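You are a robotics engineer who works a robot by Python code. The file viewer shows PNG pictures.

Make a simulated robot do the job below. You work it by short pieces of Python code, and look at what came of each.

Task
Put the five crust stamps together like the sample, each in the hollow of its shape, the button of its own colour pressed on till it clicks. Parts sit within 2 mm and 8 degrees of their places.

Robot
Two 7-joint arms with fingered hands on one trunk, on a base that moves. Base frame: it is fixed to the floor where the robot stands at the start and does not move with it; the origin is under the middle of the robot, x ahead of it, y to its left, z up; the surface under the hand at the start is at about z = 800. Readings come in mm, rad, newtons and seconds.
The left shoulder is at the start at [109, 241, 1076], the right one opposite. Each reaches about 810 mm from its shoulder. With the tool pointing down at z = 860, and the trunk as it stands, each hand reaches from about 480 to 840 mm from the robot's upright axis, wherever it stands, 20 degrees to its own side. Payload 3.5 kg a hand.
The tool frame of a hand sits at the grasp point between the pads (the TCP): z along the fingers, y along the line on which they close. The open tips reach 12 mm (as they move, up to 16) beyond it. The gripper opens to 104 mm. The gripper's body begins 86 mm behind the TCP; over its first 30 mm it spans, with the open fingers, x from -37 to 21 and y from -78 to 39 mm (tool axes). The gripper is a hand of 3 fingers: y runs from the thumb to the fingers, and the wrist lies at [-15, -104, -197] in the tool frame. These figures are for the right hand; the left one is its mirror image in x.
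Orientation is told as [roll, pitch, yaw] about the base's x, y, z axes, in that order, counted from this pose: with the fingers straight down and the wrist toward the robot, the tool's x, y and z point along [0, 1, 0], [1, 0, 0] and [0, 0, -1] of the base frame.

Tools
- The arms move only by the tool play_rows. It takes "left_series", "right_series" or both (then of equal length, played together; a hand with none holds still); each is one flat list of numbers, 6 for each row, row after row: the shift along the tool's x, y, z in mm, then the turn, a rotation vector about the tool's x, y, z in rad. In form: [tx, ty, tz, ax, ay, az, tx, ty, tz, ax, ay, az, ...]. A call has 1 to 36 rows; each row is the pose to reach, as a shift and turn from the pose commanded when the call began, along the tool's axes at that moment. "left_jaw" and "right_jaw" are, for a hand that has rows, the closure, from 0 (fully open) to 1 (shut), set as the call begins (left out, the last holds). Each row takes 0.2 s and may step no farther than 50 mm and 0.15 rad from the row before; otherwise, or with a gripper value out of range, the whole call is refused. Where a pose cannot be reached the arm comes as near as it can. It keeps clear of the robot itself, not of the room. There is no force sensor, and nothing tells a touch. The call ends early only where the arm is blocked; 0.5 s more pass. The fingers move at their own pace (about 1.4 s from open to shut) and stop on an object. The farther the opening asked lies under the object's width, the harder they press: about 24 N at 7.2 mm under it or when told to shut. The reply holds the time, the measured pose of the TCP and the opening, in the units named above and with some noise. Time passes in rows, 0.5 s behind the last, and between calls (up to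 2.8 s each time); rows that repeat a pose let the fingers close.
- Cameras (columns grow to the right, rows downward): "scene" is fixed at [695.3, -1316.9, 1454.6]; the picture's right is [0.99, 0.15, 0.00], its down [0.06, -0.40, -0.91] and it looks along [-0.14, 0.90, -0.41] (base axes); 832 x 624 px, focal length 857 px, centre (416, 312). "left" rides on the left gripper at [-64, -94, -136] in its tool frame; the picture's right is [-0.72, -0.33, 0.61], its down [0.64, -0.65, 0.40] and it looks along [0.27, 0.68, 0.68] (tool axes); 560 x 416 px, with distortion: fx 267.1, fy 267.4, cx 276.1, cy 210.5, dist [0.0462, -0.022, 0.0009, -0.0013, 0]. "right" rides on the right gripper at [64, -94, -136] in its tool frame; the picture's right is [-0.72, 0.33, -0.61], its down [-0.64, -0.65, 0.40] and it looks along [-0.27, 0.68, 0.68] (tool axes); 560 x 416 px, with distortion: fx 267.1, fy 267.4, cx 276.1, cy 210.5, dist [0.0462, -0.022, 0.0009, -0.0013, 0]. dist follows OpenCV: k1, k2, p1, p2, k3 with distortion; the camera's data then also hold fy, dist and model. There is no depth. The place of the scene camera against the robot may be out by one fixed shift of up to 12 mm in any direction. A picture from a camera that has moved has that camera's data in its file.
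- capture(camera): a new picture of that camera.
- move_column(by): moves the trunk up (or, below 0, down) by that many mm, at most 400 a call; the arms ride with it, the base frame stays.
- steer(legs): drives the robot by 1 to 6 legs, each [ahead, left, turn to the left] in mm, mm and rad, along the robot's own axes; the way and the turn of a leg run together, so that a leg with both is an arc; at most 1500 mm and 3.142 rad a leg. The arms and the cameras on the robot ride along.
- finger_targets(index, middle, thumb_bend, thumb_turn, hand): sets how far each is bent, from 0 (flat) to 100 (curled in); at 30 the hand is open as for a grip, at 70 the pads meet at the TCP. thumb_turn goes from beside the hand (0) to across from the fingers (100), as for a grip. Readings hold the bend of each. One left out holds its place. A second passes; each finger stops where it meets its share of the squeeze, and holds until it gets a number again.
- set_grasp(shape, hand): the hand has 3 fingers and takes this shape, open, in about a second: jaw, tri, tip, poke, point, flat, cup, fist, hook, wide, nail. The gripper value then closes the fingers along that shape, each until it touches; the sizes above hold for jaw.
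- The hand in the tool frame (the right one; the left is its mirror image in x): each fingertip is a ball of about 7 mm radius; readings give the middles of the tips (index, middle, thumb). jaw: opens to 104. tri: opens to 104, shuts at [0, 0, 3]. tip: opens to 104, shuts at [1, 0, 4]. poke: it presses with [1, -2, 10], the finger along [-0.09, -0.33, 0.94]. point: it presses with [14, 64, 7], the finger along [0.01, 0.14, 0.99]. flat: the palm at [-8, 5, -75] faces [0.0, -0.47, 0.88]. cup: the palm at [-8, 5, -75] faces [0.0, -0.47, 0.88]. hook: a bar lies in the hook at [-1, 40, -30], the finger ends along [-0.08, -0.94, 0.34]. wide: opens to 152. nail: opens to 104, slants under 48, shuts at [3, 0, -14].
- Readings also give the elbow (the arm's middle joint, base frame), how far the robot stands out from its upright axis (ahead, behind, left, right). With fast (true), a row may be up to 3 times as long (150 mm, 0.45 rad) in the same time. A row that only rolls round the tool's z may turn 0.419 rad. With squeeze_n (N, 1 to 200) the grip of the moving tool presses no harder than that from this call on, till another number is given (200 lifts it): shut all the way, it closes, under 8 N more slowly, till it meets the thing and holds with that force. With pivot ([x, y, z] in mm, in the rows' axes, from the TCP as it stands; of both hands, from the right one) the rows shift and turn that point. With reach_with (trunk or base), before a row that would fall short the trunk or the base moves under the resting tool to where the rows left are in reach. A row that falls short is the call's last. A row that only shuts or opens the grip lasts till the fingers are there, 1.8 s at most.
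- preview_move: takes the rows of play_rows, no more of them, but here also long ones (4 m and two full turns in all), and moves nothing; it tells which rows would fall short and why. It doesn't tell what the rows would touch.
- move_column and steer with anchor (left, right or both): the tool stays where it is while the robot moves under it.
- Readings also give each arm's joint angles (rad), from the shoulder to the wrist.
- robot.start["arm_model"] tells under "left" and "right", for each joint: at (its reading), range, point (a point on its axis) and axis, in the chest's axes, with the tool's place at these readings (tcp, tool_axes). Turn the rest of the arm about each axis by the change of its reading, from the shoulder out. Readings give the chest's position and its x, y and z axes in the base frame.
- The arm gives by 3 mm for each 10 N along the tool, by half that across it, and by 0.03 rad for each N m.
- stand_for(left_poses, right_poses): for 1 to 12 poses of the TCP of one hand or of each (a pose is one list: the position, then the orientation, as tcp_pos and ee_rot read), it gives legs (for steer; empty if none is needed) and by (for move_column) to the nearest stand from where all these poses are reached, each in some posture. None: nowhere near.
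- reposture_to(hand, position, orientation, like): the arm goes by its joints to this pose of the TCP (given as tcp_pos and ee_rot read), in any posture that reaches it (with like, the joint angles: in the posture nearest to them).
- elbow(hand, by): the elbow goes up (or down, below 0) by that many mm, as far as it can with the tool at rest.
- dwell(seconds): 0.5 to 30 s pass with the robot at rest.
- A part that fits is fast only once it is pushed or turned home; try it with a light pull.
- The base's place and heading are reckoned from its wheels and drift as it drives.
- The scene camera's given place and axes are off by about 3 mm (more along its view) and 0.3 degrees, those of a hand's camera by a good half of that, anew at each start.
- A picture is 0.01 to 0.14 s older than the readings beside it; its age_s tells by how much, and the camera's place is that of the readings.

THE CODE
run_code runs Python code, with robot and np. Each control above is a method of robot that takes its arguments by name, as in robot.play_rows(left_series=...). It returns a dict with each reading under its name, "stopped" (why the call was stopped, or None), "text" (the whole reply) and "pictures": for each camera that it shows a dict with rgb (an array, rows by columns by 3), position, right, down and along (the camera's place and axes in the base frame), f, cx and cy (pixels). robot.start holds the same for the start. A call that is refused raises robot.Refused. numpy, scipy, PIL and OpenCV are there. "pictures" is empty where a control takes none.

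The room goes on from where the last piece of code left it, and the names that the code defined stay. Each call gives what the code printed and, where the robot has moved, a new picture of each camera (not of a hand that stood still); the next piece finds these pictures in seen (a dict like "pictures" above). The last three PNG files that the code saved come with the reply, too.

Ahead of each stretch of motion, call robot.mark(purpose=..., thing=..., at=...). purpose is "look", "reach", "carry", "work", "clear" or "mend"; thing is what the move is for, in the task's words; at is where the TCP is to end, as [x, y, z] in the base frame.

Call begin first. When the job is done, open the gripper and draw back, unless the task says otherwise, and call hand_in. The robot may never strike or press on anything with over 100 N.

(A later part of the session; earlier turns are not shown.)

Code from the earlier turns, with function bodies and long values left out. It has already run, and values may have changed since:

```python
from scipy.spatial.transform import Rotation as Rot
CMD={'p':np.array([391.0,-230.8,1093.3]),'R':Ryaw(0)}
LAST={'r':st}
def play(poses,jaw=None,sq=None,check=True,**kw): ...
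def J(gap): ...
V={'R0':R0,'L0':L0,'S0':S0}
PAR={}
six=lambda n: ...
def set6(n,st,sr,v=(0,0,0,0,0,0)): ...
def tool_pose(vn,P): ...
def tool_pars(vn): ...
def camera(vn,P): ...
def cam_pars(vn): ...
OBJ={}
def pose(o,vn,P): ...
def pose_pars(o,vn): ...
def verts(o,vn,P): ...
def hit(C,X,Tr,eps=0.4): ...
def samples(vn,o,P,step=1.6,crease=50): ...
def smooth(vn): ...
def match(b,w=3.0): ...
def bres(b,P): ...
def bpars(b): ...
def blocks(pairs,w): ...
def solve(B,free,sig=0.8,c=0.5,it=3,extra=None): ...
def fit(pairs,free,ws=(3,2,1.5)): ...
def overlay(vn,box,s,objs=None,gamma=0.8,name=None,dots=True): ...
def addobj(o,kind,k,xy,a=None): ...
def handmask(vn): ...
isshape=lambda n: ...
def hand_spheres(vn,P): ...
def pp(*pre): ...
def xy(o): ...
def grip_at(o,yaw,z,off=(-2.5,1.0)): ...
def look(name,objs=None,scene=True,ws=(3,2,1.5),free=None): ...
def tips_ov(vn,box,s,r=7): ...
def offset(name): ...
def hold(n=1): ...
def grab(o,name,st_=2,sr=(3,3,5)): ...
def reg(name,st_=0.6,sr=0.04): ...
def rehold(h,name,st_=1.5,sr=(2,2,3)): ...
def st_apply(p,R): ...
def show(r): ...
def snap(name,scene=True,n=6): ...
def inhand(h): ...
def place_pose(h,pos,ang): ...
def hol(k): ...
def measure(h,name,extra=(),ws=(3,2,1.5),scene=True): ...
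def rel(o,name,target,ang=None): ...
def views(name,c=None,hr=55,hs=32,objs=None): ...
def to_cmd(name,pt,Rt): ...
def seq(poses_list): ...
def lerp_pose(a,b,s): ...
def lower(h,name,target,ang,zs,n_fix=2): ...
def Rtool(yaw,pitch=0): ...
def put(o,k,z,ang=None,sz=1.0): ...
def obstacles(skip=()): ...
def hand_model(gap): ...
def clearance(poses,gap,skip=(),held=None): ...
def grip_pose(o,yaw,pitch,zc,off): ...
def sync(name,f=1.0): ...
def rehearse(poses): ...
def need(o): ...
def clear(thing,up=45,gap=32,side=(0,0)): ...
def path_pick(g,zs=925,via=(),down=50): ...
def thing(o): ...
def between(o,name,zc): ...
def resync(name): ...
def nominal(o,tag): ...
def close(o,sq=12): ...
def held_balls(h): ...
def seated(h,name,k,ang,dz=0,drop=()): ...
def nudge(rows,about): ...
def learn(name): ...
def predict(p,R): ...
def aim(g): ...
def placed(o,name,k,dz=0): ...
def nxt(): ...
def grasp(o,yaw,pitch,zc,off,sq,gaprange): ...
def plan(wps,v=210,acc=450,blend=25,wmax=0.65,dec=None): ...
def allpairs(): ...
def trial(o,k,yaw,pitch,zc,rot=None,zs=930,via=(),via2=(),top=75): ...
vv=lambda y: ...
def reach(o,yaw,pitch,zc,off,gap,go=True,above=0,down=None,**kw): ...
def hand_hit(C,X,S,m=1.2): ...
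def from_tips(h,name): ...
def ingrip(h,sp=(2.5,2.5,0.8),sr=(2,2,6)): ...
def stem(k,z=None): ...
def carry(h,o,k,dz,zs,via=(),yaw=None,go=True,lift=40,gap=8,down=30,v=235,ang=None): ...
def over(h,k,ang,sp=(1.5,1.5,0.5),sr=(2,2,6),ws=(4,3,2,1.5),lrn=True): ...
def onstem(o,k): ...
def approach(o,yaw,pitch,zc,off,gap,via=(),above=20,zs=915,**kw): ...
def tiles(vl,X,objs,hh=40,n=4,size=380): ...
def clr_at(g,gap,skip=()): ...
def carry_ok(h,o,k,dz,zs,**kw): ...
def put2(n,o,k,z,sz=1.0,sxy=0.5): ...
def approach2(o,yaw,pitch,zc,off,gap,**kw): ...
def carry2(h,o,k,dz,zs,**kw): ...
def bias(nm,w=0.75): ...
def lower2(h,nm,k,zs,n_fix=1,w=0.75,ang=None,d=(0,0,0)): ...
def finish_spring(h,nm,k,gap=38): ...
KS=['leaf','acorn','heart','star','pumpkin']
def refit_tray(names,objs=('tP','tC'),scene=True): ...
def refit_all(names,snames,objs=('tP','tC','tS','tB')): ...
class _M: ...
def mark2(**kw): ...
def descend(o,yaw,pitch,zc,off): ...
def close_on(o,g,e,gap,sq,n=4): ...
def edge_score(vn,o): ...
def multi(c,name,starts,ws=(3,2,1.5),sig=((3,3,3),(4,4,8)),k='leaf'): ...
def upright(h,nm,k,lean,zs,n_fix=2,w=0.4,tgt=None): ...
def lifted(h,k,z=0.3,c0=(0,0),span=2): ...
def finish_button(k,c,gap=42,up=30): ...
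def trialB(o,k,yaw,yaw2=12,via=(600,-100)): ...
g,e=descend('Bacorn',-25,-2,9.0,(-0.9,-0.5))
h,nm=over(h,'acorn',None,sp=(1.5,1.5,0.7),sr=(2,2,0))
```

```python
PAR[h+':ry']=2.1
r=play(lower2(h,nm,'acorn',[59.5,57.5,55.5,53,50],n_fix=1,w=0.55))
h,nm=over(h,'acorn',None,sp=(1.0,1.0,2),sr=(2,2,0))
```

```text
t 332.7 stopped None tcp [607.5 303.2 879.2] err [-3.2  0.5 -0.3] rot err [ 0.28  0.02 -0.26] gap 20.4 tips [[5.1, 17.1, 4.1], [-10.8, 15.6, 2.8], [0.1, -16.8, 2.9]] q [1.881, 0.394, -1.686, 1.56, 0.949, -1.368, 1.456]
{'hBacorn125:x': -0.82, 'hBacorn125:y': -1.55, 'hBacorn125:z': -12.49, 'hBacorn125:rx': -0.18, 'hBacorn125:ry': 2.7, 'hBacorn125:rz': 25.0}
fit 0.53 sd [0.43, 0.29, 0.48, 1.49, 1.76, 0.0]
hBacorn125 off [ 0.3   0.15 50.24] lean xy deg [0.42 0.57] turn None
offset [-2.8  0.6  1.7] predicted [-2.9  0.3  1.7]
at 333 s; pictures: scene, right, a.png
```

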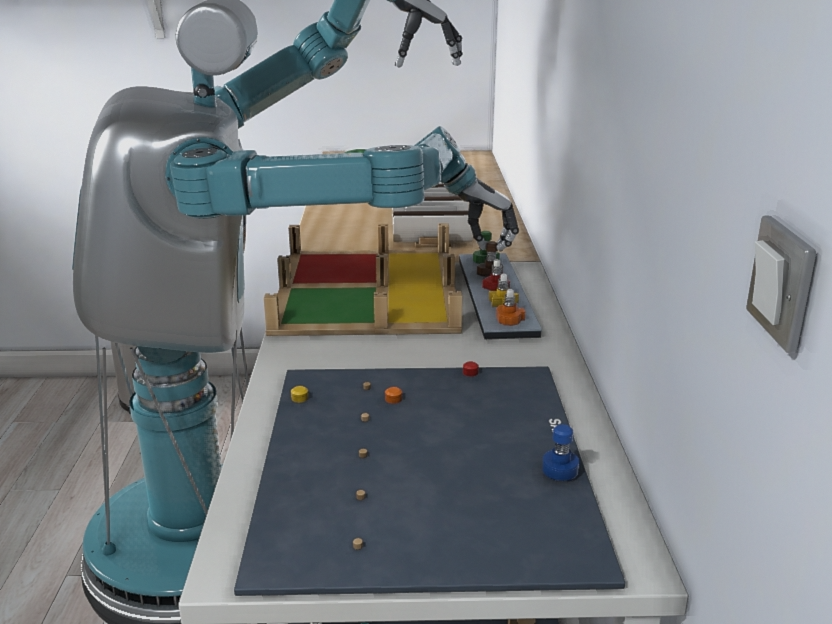

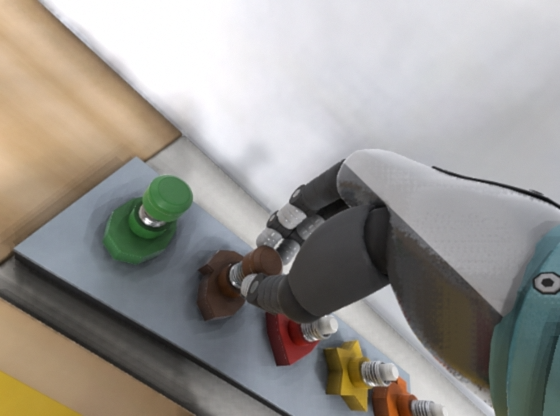

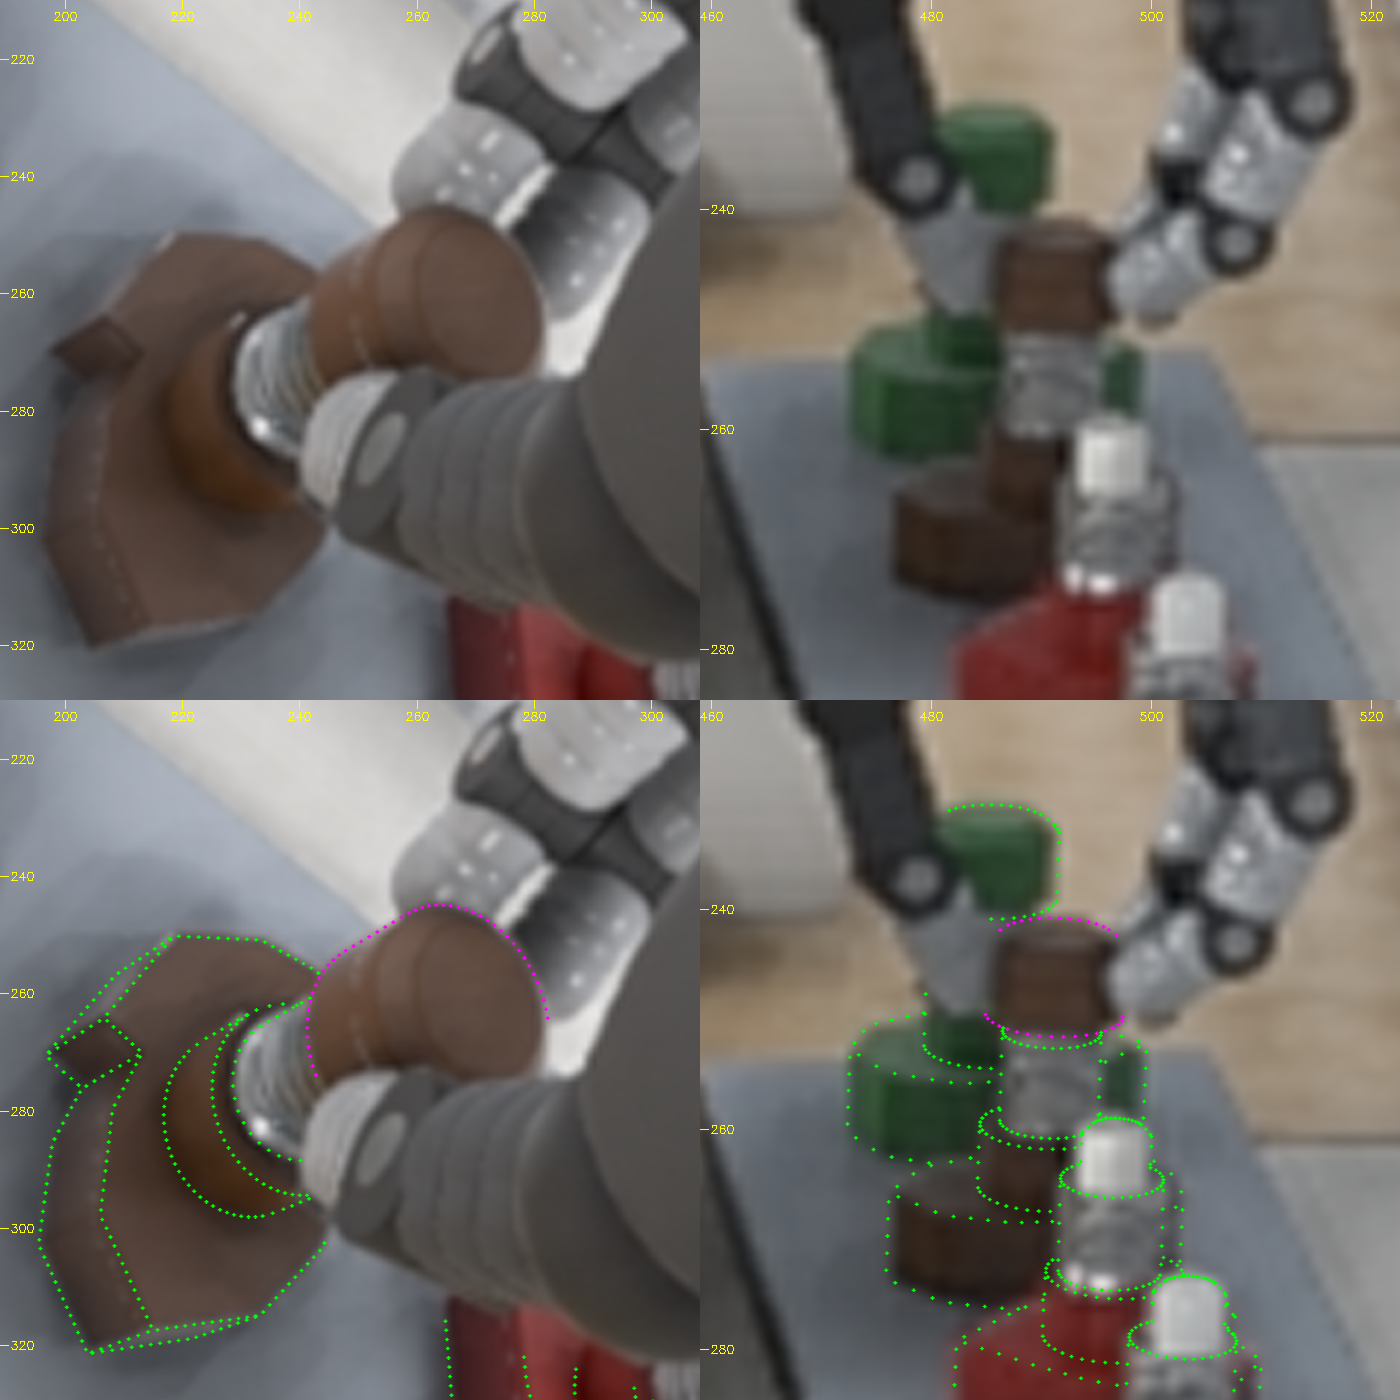

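```python
import inspect
k='acorn'
ps=lower2(h,nm,k,[48.5,46.5,44,41.5,39,38],n_fix=1,w=0.4)
print(CMD['p'].round(2),[p.round(2).tolist() for p,R in ps])
assert np.linalg.norm((ps[-1][0]-CMD['p'])[:2])<1.5
robot.mark(purpose='work',thing='acorn button',at=ps[-1][0].round(1).tolist())
r=play(ps,jaw=J(12.5),sq=20)
h,nm=over(h,k,None,sp=(1,1,3),sr=(3,3,0),lrn=False,ws=(5,4,3,2,1.5))
print(CMD['p'].round(2))
```

```text
[610.71 302.64 879.52] [[610.35, 302.46, 877.78], [610.35, 302.46, 875.78], [610.35, 302.46, 873.28], [610.35, 302.46, 870.78], [610.35, 302.46, 868.28], [610.35, 302.46, 867.28]]
t 334.1 stopped None tcp [606.6 303.2 875.7] err [-3.7  0.7  8.5] rot err [ 0.38 -0.23 -0.23] gap 19.3 tips [[5.6, 15.5, 3.6], [-10.7, 14.5, 3.3], [-0.4, -15.2, 2.5]] q [1.864, 0.401, -1.689, 1.578, 0.918, -1.358, 1.482]
{'hBacorn126:x': -0.28, 'hBacorn126:y': -2.33, 'hBacorn126:z': -9.91, 'hBacorn126:rx': -1.2, 'hBacorn126:ry': 3.74, 'hBacorn126:rz': 25.0}
fit 0.48 sd [0.47, 0.33, 0.52, 1.91, 2.4, 0.0]
hBacorn126 off [-1.000e-02  3.200e-01  4.736e+01] lean xy deg [0.52 1.05] turn None
offset [-3.5  1.4  8.4]
[610.35 302.46 867.28]
at 334 s; pictures: scene, right, a.png
```

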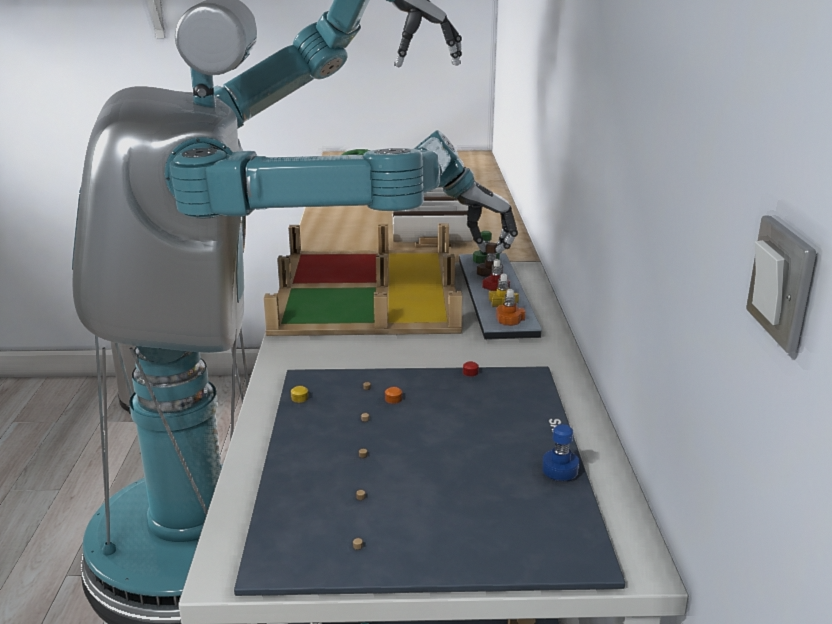

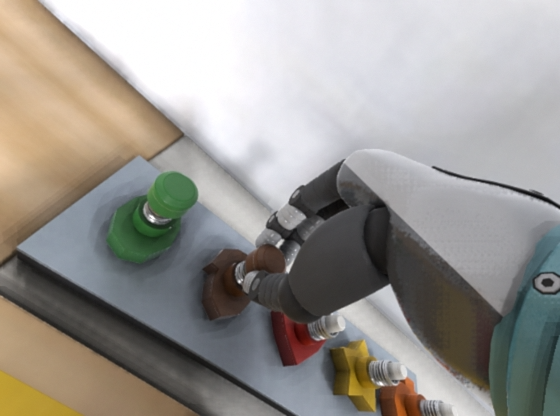

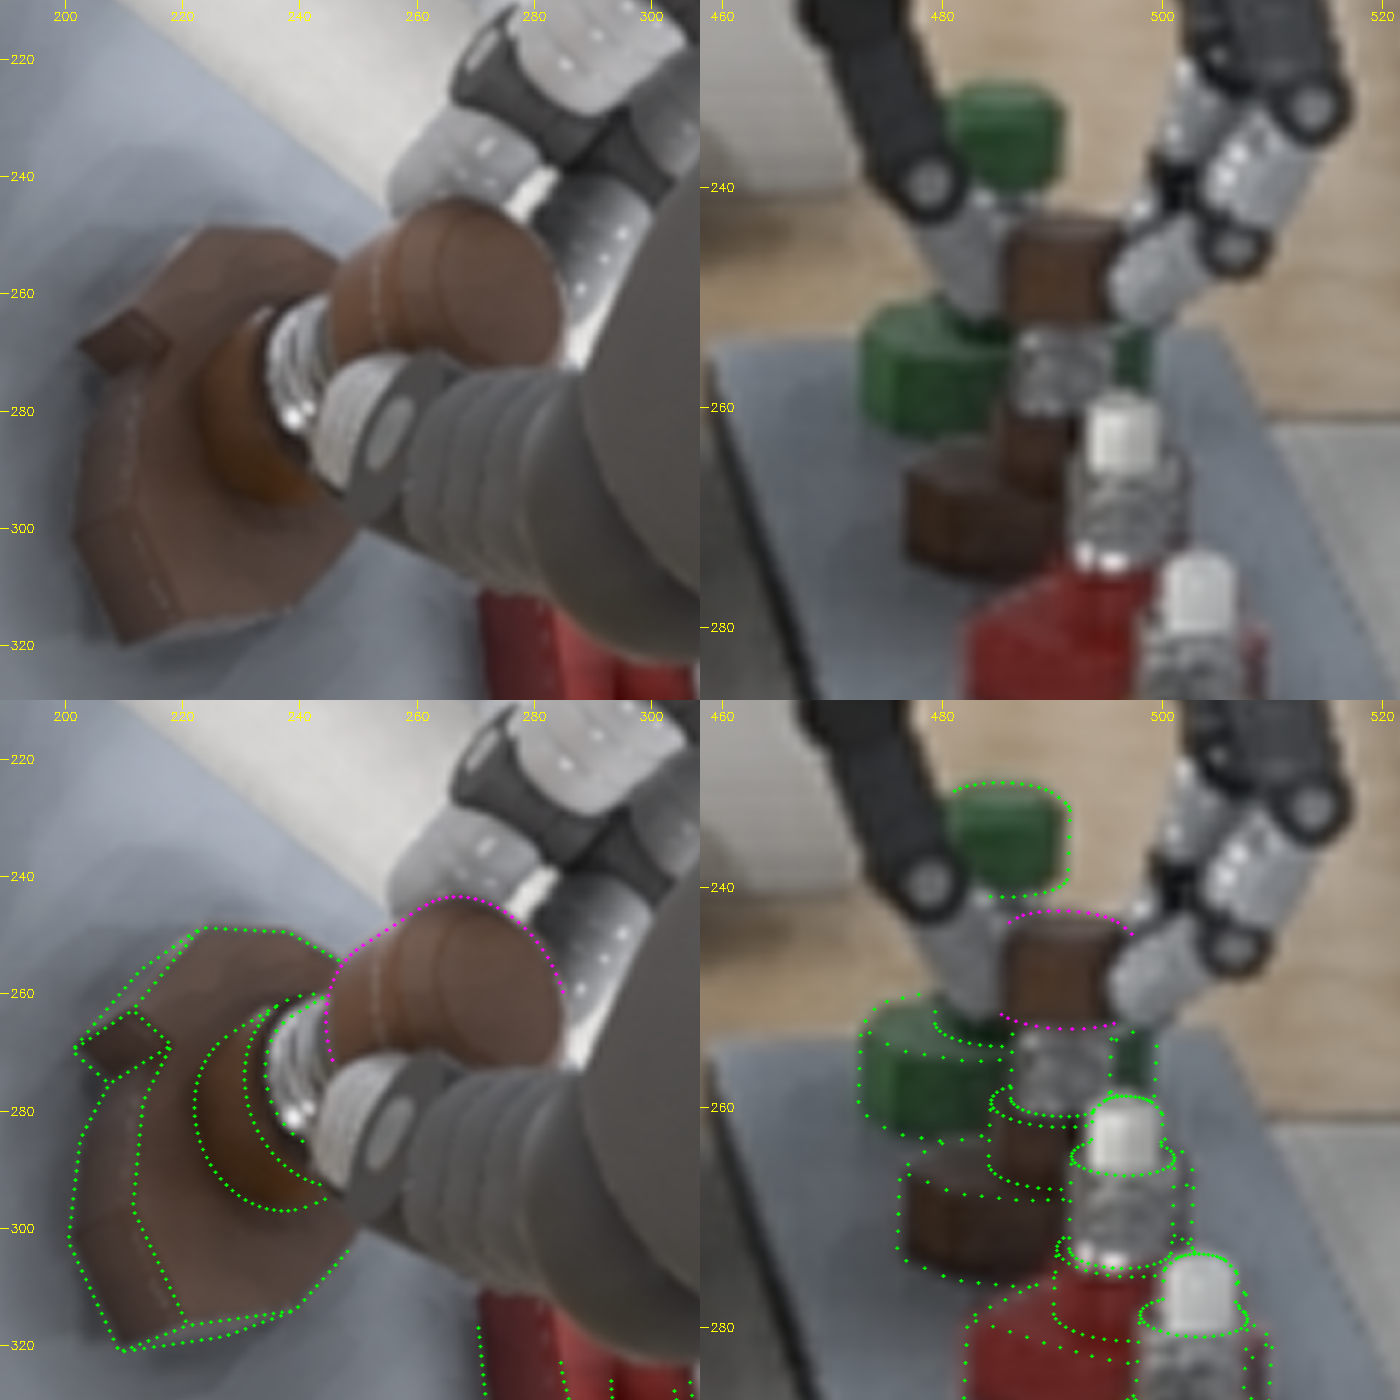

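```python
p0=CMD['p'].copy();seat=p0[2]+8.4-1.7
zs=[p0[2]+3.5,seat,seat+4,seat+8.5,seat+12.5,seat+15,seat+15.5]
ps=[(np.r_[p0[:2],z],CMD['R']) for z in zs]
robot.mark(purpose='work',thing='acorn button',at=ps[-1][0].round(1).tolist())
r=play(ps,jaw=J(16),sq=8)
h,nm,c=lifted(h,k,z=3.5,c0=(-1,1))
```

```text
t 336.0 stopped None tcp [606.9 302.2 891.1] err [-3.4 -0.3  1.7] rot err [ 0.14  0.07 -0.36] gap 18.1 tips [[6.1, 15.4, 4.2], [-11.1, 17.3, 4.2], [0.0, -16.9, 3.2]] q [1.888, 0.405, -1.665, 1.576, 0.949, -1.384, 1.454]
-0.328 0.55 [0.21 0.24] [ 0.95  2.58  3.53  3.   -3.67 -3.12]
-0.328 0.59 [0.21 0.24] [ 1.04  2.57  3.45  2.86 -3.76 -3.16]
-0.327 0.59 [0.21 0.24] [ 1.08  2.45  3.44  2.82 -3.91 -3.03]
-0.325 0.57 [0.21 0.23] [ 1.02  2.48  3.45  2.87 -3.7  -2.99]
-0.324 0.53 [0.21 0.22] [ 0.68  2.75  3.89  3.65 -3.52 -2.76]
-0.283 0.61 [0.19 0.2 ] [ 0.68  2.79  3.76  8.3  -0.59 -1.28]
hBacorn127 off [-0.3  -0.9  60.76] lean xy deg [ 0.46 -1.21] turn None
uCacorn127 off [0.52 2.56 3.45] lean xy deg [-3.44 -3.  ] turn -1.04
axis lean [-0.82 -3.46] offset [-3.   0.8  1.9]
at 336 s; pictures: scene, right, a.png
```

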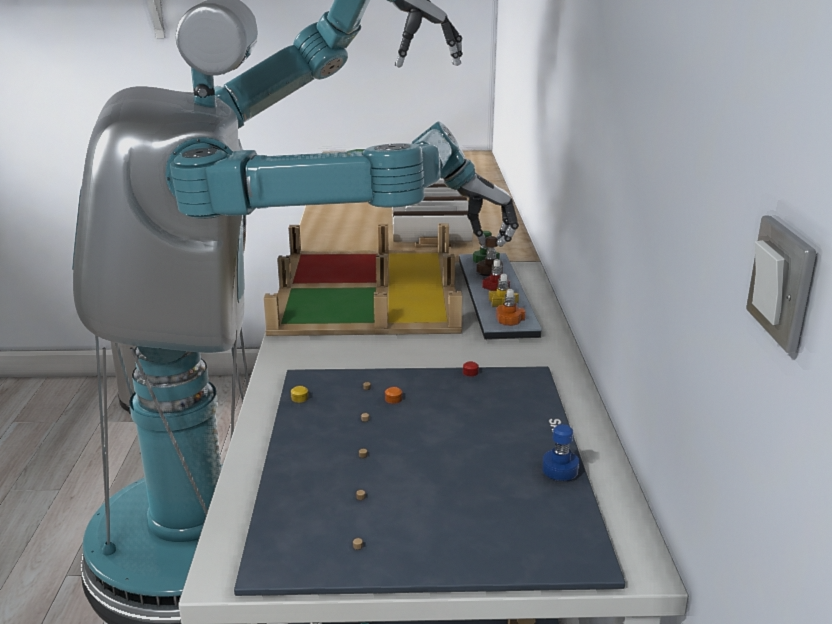

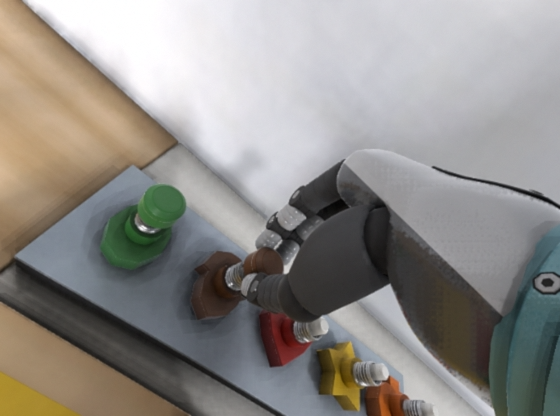

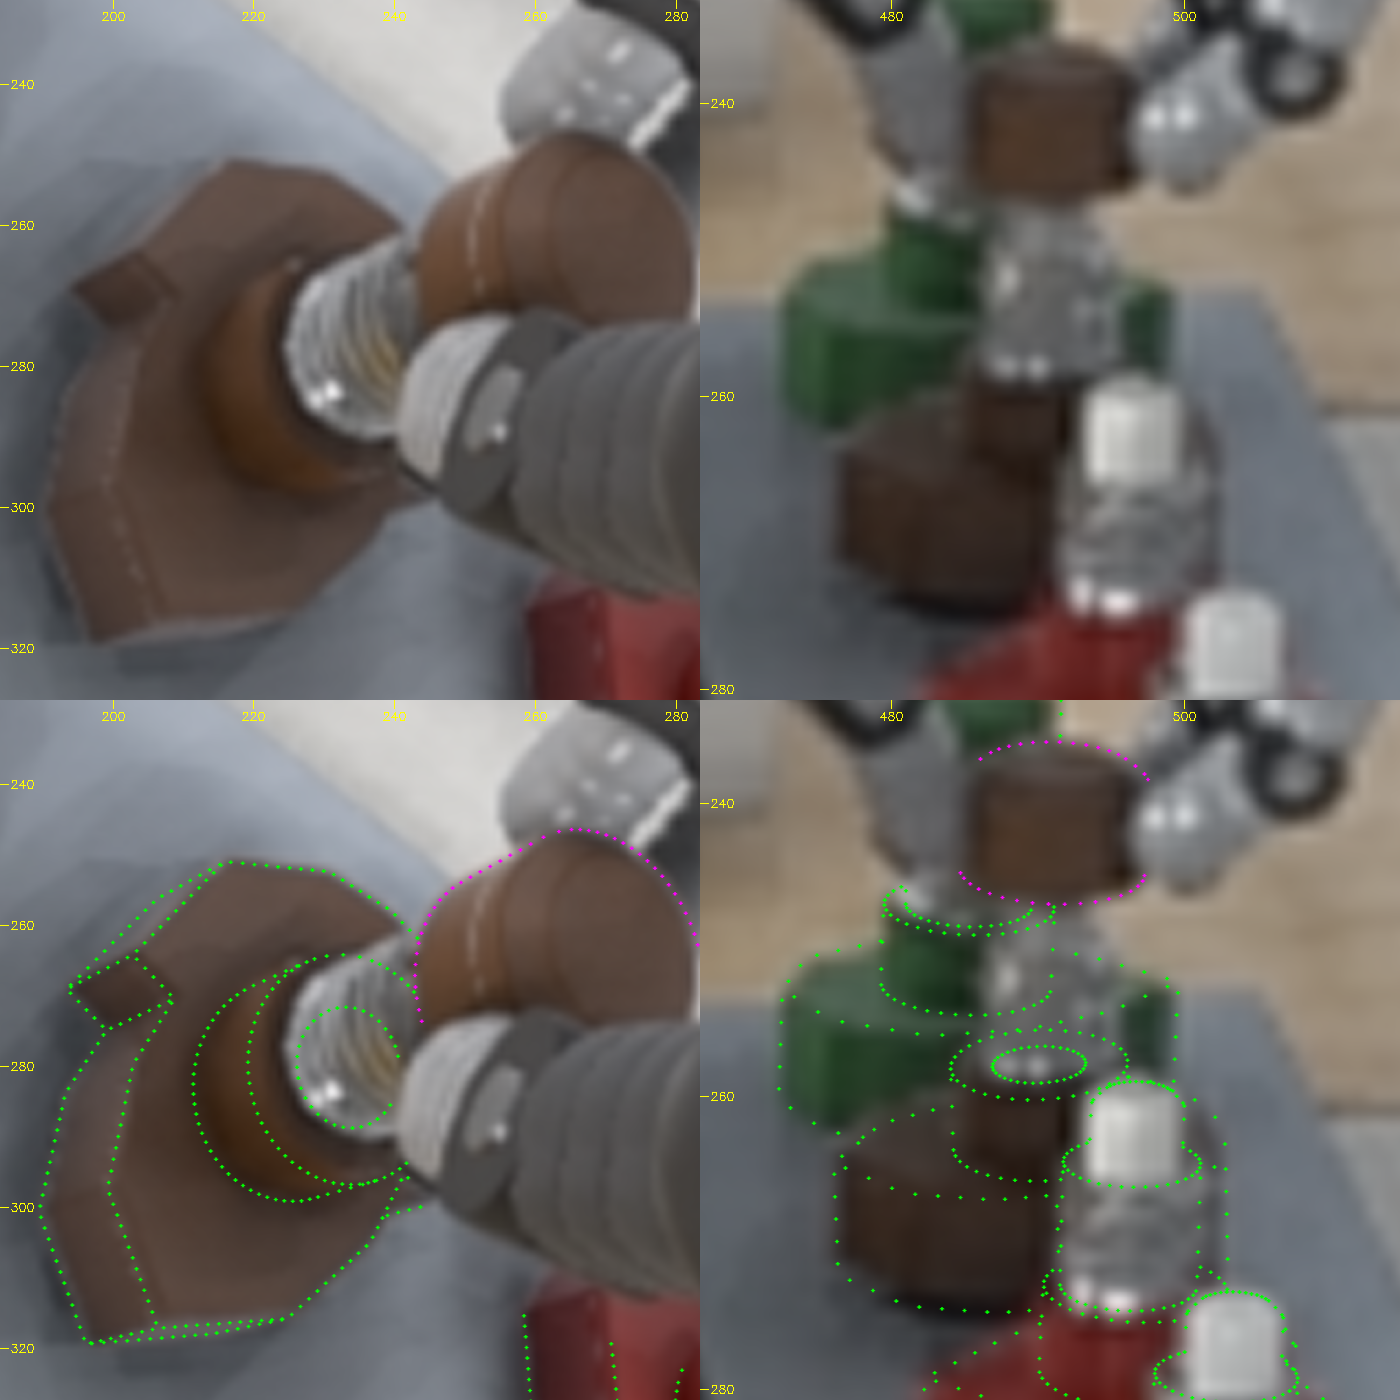

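```python
lean=np.array([-0.82,-3.3])
ps=upright(h,nm,k,lean,[61.3,61,59.5,58],n_fix=2)
print(CMD['p'].round(2),[p.round(2).tolist() for p,R in ps],(stem(k)-hol(k)).round(2))
robot.mark(purpose='carry',thing='acorn stamp',at=ps[-1][0].round(1).tolist())
r=play(ps)
h,nm,c=lifted(h,k,z=1.3)
```

```text
[610.35 302.46 889.48] [[610.51, 303.29, 889.98], [610.68, 304.13, 889.63], [610.68, 304.13, 888.13], [610.68, 304.13, 886.63]] [0.17 0.26 0.  ]
t 337.2 stopped None tcp [608.  303.6 887.6] err [-2.6 -0.6  1. ] rot err [ 0.12 -0.27 -0.13] gap 18.4 tips [[6.1, 15.4, 4.2], [-10.3, 16.4, 4.1], [0.0, -16.9, 3.2]] q [1.894, 0.358, -1.674, 1.52, 0.974, -1.415, 1.408]
-0.401 0.44 [0.27 0.25] [-1.39 -0.7   1.51 -0.98  1.64 -2.51]
-0.393 0.45 [0.27 0.24] [-1.13 -0.81  1.23 -0.82  1.52 -2.53]
-0.387 0.46 [0.27 0.24] [-1.01 -0.93  1.12 -1.07  1.37 -2.55]
-0.387 0.46 [0.27 0.23] [-0.97 -0.91  1.09 -0.99  1.28 -2.52]
-0.364 0.56 [0.26 0.21] [-0.88 -0.44  0.48  3.77  4.13 -2.93]
-0.343 0.59 [0.23 0.23] [-0.48 -1.53  1.04 -4.94 -3.08 -2.31]
hBacorn128 off [-1.11  0.53 58.44] lean xy deg [2.04 2.04] turn None
uCacorn128 off [-1.82 -0.72  1.42] lean xy deg [1.87 0.98] turn -0.35
axis lean [0.72 1.26] offset [-3.7  1.3  2.3]
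at 337 s; pictures: scene, right, a.png
```

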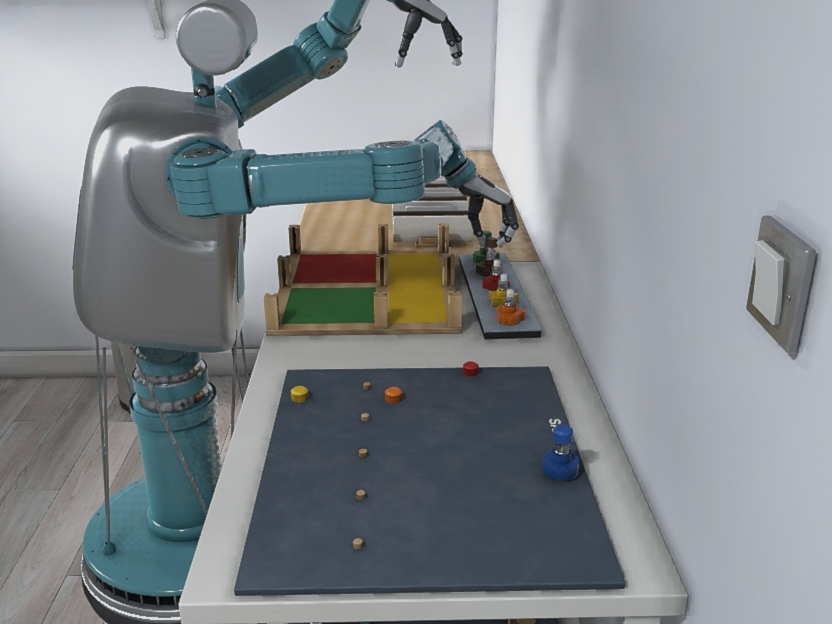

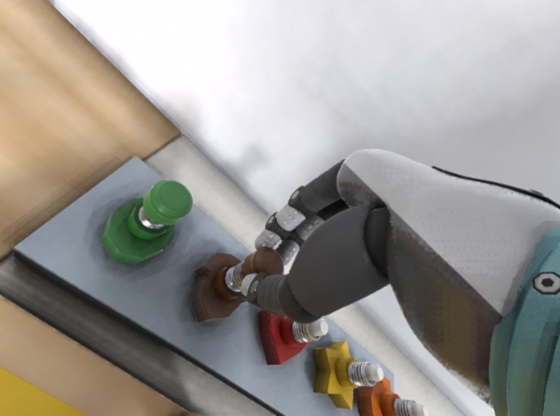

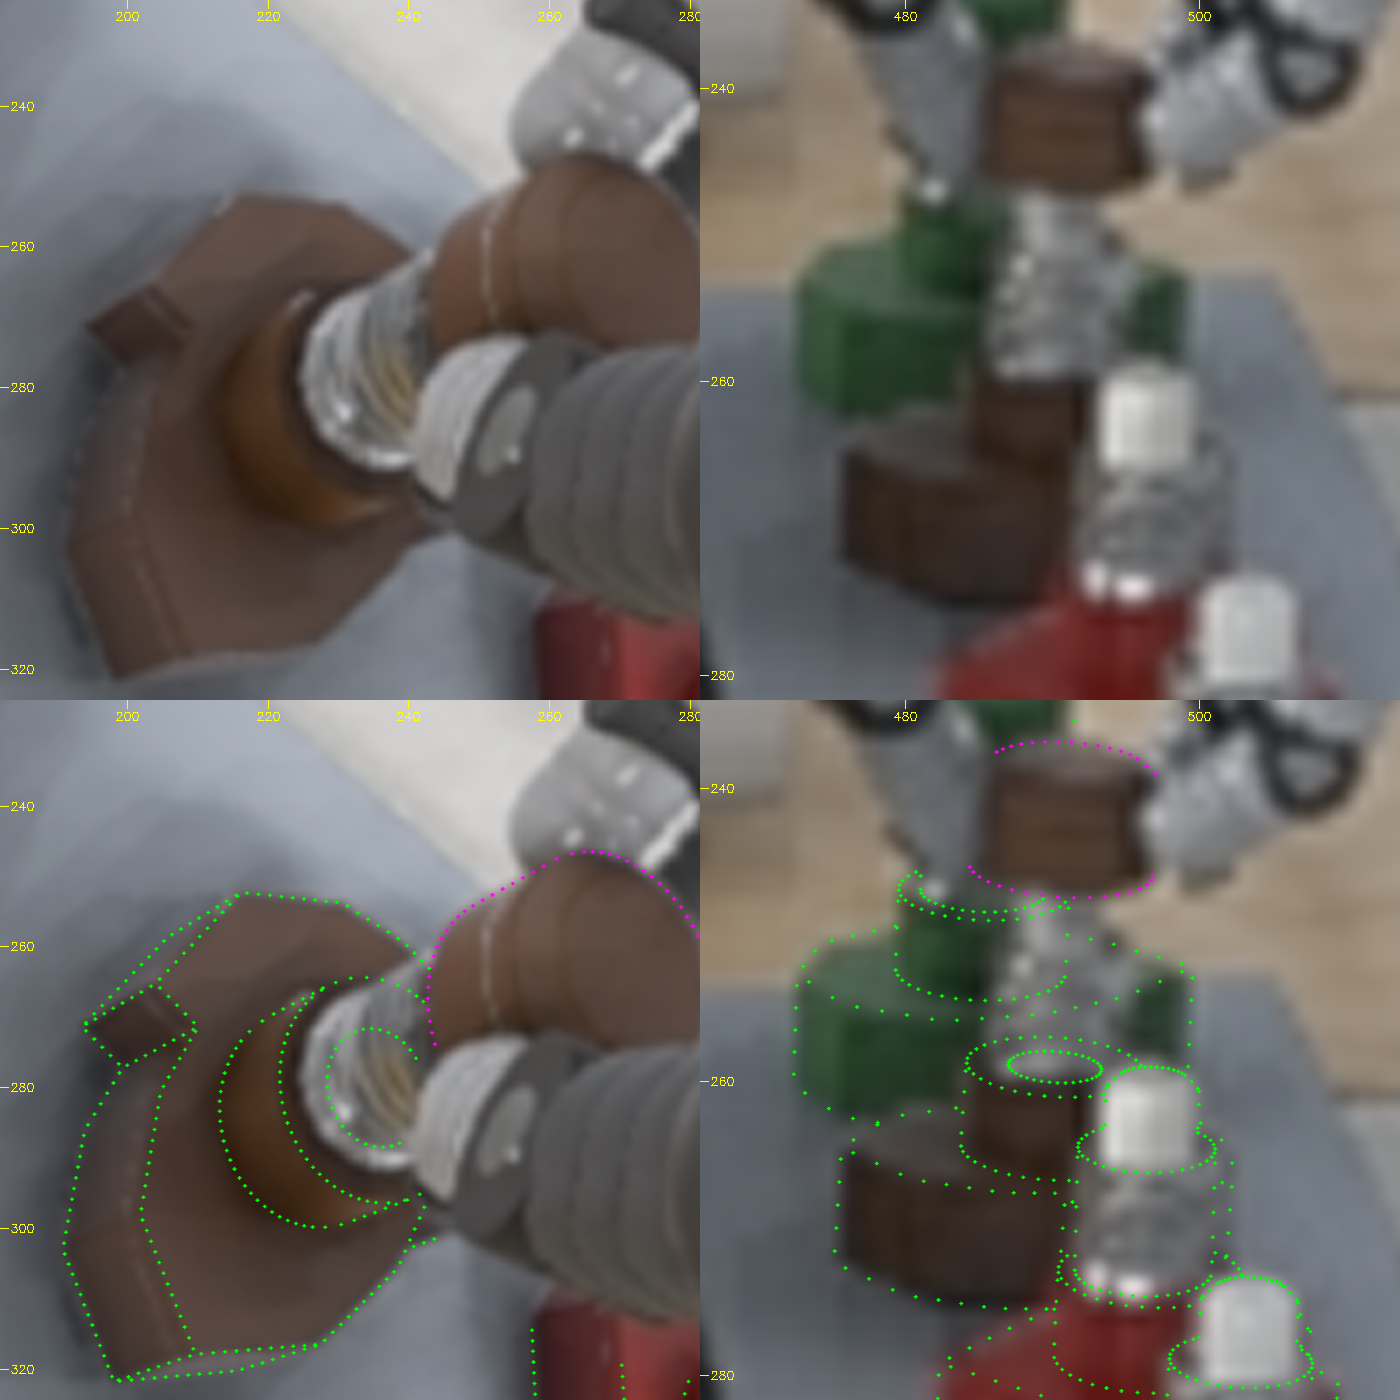

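```python
lean=np.array([0.7,1.0])
ps=upright(h,nm,k,lean,[58.2,57.8,57,55,52.5,50,48,46.5],n_fix=2,w=0.5)
print(CMD['p'].round(2),[p.round(2).tolist() for p,R in ps],bias(nm,0.5))
robot.mark(purpose='carry',thing='acorn stamp',at=ps[-1][0].round(1).tolist())
r=play(ps)
h,nm,c=lifted(h,k,z=0,span=1.2)
```

```text
[610.68 304.13 886.63] [[610.91, 303.93, 886.57], [611.15, 303.73, 886.34], [611.15, 303.73, 885.54], [611.15, 303.73, 883.54], [611.15, 303.73, 881.04], [611.15, 303.73, 878.54], [611.15, 303.73, 876.54], [611.15, 303.73, 875.04]] [-0.40398479  0.47587774  0.28705863]
t 339.3 stopped None tcp [607.4 303.9 877.8] err [-3.7  0.1  2.8] rot err [ 0.16 -0.06 -0.04] gap 17.3 tips [[4.8, 14.0, 3.9], [-11.5, 15.4, 5.1], [0.2, -16.0, 3.5]] q [1.871, 0.372, -1.677, 1.541, 0.941, -1.398, 1.435]
-0.389 0.39 [0.25 0.28] [-0.3  -1.32 -0.22  0.    0.12 -4.21]
-0.389 0.4 [0.25 0.28] [-0.28 -1.34 -0.23 -0.03  0.06 -4.25]
-0.388 0.36 [0.25 0.28] [-0.33 -1.25 -0.24  0.25  0.2  -4.1 ]
-0.386 0.37 [0.25 0.27] [-0.31 -1.26 -0.22  0.25  0.14 -4.12]
-0.327 0.57 [0.2  0.25] [ 0.29 -2.01 -0.3  -3.19 -4.9  -4.52]
-0.301 0.59 [0.18 0.24] [ 0.   -1.39 -0.42 -2.92 -3.84 -2.96]
hBacorn129 off [-1.27 -0.22 51.05] lean xy deg [1.23 1.35] turn None
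uCacorn129 off [-0.74 -1.34 -0.3 ] lean xy deg [ 0.35 -0.  ] turn -2.05
axis lean [-0.59  1.25] offset [-4.4  1.2  4.2]
at 339 s; pictures: scene, right, a.png
```

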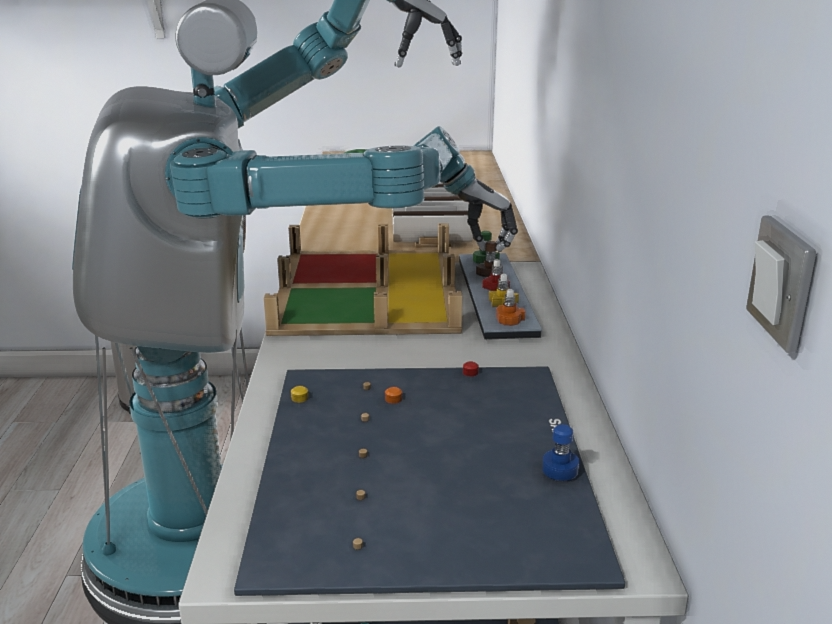

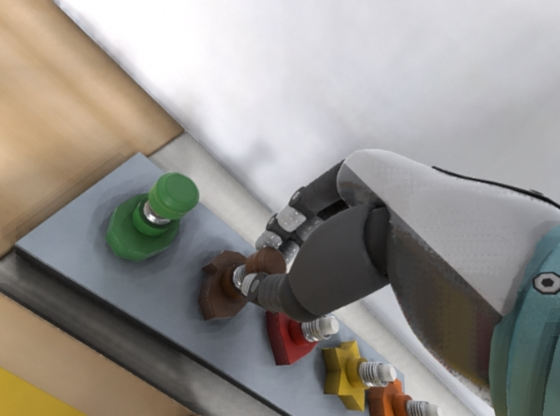

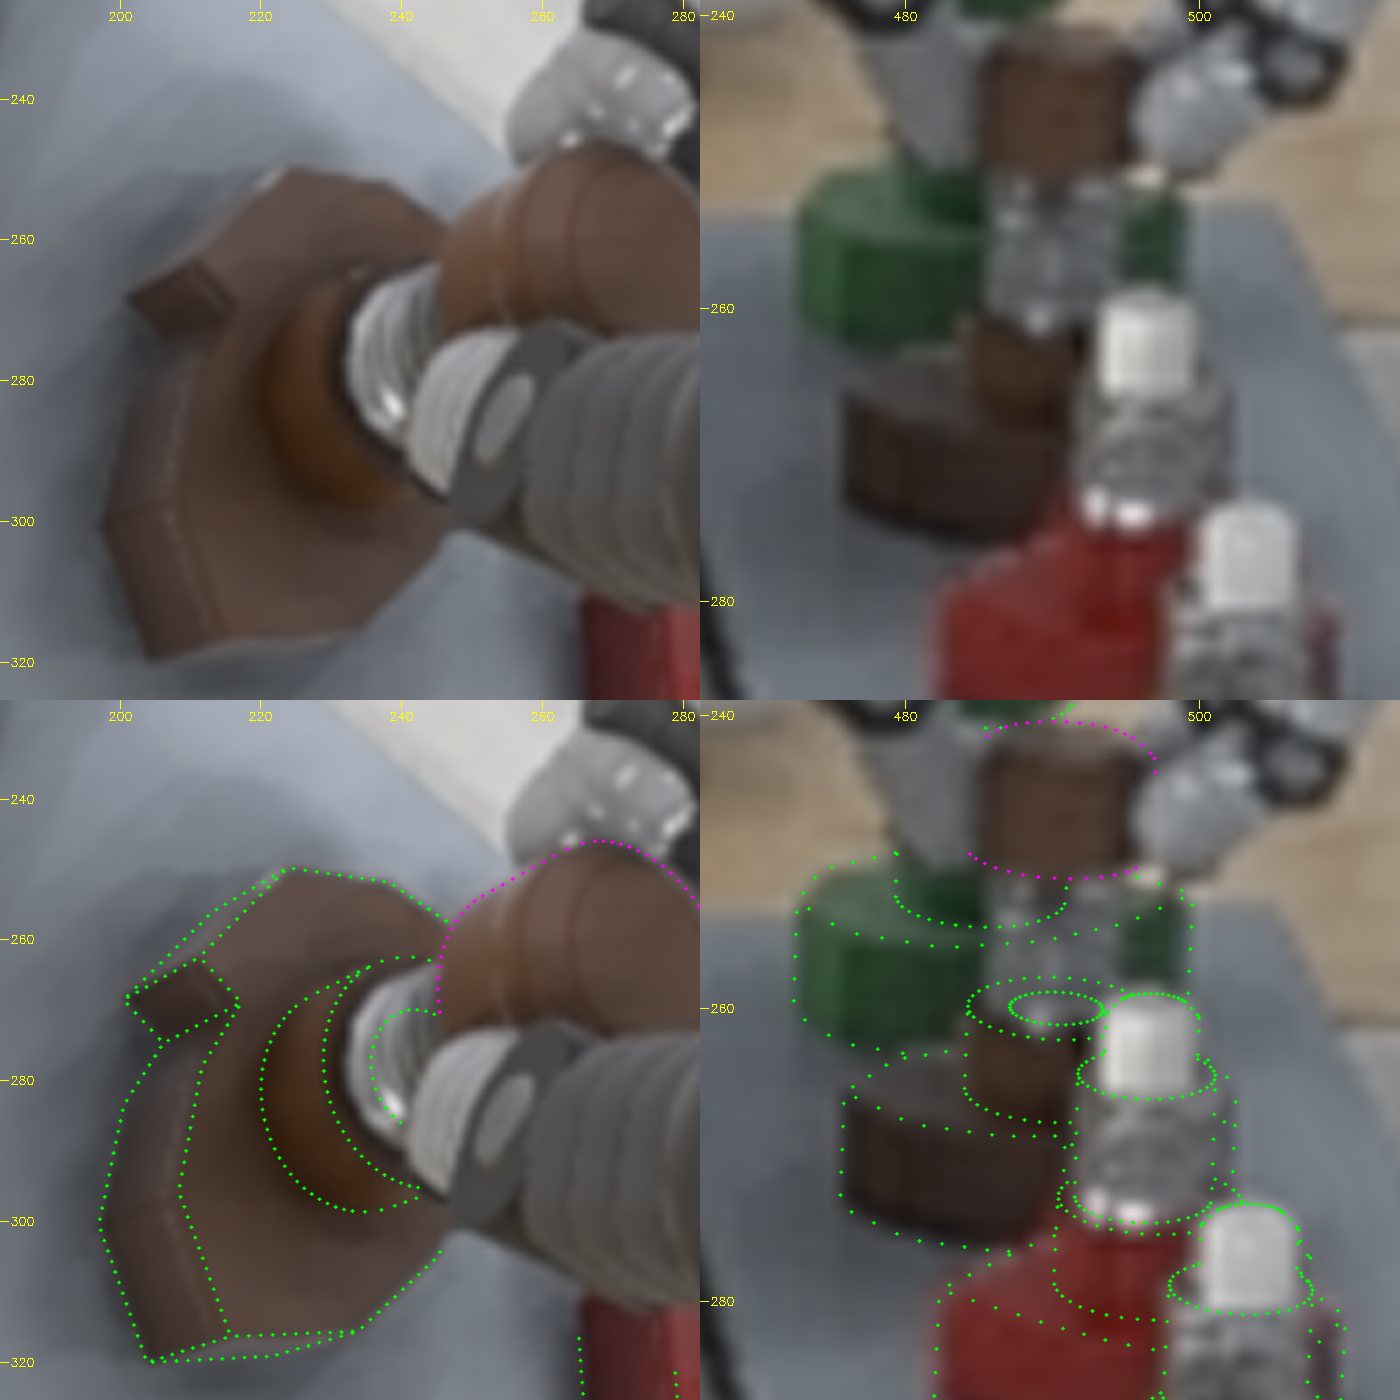

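```python
for o in ('tPacorn','tCacorn','tSacorn'): rel(o,nm,hol(k),PAR['tray:a'])
rel(c,nm,hol(k),PAR['tray:a']);rel(h,nm,hol(k),PAR['tray:a'])
for n in ('125','126','127','128','129'):
    r_=V['R'+n]; print(n,offset(n)[0].round(2),Rot.from_matrix(offset(n)[1]).as_rotvec(degrees=True).round(2),predict(*r_['cmd'][:2]).round(2))
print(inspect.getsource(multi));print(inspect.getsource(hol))
print(KS)
try:
    print({kk:OBJ['tPacorn'][kk] if not isinstance(OBJ['tPacorn'][kk],np.ndarray) else OBJ['tPacorn'][kk].shape for kk in OBJ['tPacorn']})
except Exception as ex: print(type(OBJ['tPacorn']),str(OBJ['tPacorn'])[:600])
print({k_:round(float(v),2) for k_,v in PAR.items() if ':' not in k_ or k_.startswith('tray')})
```

```text
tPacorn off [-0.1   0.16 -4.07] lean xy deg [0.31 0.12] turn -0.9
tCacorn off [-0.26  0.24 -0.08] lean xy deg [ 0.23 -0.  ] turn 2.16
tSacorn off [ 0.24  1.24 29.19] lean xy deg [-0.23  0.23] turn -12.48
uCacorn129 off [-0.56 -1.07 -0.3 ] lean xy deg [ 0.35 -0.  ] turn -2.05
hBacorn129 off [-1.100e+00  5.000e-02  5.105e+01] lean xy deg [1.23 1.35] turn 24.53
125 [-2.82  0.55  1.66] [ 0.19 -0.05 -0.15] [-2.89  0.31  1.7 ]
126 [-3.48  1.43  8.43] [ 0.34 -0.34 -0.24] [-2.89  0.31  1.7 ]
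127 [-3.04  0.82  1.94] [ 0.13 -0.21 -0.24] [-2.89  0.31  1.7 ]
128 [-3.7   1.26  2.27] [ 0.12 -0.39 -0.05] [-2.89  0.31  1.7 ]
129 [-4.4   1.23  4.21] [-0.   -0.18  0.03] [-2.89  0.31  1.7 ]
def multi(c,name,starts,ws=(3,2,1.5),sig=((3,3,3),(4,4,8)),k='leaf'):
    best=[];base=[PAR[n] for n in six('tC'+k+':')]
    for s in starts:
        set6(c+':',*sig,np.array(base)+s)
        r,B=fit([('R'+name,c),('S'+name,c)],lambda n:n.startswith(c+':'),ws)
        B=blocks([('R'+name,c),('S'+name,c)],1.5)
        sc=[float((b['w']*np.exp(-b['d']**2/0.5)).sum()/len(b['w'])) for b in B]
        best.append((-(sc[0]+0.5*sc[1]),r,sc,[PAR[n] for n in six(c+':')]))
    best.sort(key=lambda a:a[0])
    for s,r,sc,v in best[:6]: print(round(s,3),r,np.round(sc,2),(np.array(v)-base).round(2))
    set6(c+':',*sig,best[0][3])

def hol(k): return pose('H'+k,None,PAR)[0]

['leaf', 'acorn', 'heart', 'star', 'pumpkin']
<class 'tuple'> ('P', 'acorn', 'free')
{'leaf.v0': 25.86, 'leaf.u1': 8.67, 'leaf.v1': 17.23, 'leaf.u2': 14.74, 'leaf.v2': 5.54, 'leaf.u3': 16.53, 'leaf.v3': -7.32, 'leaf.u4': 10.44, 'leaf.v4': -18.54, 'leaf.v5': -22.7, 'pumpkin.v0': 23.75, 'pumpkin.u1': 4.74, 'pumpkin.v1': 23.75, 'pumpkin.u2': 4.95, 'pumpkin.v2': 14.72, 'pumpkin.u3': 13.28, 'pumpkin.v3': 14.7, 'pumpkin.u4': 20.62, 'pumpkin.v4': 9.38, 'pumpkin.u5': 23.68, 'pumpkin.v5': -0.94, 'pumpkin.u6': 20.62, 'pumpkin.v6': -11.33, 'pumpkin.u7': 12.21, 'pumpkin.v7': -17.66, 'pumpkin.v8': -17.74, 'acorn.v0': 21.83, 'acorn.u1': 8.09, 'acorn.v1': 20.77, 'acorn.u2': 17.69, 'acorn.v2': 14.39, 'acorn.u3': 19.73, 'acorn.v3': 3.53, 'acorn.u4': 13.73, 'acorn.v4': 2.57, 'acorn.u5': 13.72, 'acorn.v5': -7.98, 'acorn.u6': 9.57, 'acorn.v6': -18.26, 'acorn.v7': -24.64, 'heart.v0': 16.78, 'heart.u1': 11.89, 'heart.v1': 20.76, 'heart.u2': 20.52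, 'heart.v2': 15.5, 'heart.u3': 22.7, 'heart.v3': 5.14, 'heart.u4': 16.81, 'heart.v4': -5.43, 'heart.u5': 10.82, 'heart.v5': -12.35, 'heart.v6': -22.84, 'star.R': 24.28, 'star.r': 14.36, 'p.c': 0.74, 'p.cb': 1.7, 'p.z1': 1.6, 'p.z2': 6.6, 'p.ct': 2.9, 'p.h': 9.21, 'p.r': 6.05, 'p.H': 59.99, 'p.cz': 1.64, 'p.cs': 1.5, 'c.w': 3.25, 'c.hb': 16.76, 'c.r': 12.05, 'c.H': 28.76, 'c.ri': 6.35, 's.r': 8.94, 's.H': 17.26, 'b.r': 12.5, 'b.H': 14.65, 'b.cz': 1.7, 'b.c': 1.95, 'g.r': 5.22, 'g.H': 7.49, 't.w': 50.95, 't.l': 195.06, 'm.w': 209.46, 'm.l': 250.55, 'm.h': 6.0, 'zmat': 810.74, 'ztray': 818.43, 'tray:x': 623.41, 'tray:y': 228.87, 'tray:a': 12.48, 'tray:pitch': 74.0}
at 339 s; pictures: none, as the robot has not moved
```

```python
def nudge(h,nm,dxy,lean,dyaw,dzs,n_fix=2):
    # commanded poses: shift the button by dxy, take out 'lean', turn by dyaw about the stem; dzs = rise of the command
    pb=pose(h,'R'+nm,PAR)[0];t,Rt=tool_pose('R'+nm,PAR);arm=t-pb
    a=np.r_[np.tan(np.radians(lean)),1];a/=np.linalg.norm(a)
    rv=(Rot.from_rotvec([0,0,np.radians(dyaw)])*Rot.from_rotvec(np.cross(a,[0,0,1.]))).as_rotvec();out=[]
    for i,dz in enumerate(dzs):
        s=np.clip(n_fix[i] if not np.isscalar(n_fix) else (i+1)/n_fix,0,1);Rs=Rot.from_rotvec(rv*s).as_matrix()
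        out.append((CMD['p']+np.r_[np.array(dxy)*s,dz]+Rs@arm-arm,Rs@CMD['R']))
    return out
ps=nudge(h,nm,(0.7,0.1),(-0.2,1.8),1.5,[3.5,5.5,6,6],n_fix=[0,0.3,0.7,1])
print(CMD['p'].round(2),[p.round(2).tolist() for p,R in ps])
robot.mark(purpose='mend',thing='acorn stamp',at=ps[-1][0].round(1).tolist())
r=play(ps)
h,nm,c=lifted(h,k,z=0,span=1.0)
rel(c,nm,hol(k),PAR['tray:a']);rel(h,nm,hol(k),PAR['tray:a'])
```

```text
[611.15 303.73 875.04] [[611.15, 303.73, 878.54], [611.34, 303.67, 880.58], [611.6, 303.59, 881.12], [611.79, 303.53, 881.15]]
t 340.6 stopped None tcp [610.4 303.5 880.5] err [-1.4 -0.1 -0.6] rot err [ 0.18  0.26 -0.1 ] gap 18.2 tips [[5.6, 14.2, 3.4], [-11.4, 15.0, 4.1], [0.2, -16.0, 3.5]] q [1.866, 0.403, -1.662, 1.56, 0.941, -1.36, 1.417]
-0.341 0.47 [0.22 0.25] [ 2.41 -0.68  0.55 -1.91 -5.28 -6.21]
-0.341 0.48 [0.22 0.25] [ 2.37 -0.58  0.52 -1.62 -5.19 -6.09]
-0.339 0.53 [0.22 0.24] [ 2.32 -0.69  0.65 -2.08 -5.27 -6.34]
-0.339 0.48 [0.22 0.25] [ 2.36 -0.65  0.58 -1.87 -5.23 -6.18]
-0.339 0.5 [0.22 0.25] [ 2.35 -0.66  0.59 -1.88 -5.2  -6.25]
-0.339 0.52 [0.22 0.25] [ 2.53 -0.79  0.28 -2.38 -5.23 -6.01]
hBacorn130 off [ 1.36 -0.92 53.28] lean xy deg [2.36 0.19] turn None
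uCacorn130 off [ 1.98 -0.69  0.47] lean xy deg [-5.05  1.91] turn -3.94
axis lean [-0.67 -0.24] offset [-2.5  0.3  1. ]
uCacorn130 off [ 2.15 -0.43  0.47] lean xy deg [-5.05  1.91] turn -3.94
hBacorn130 off [ 1.53 -0.65 53.28] lean xy deg [2.36 0.19] turn 26.03
at 341 s; pictures: scene, right, a.png
```

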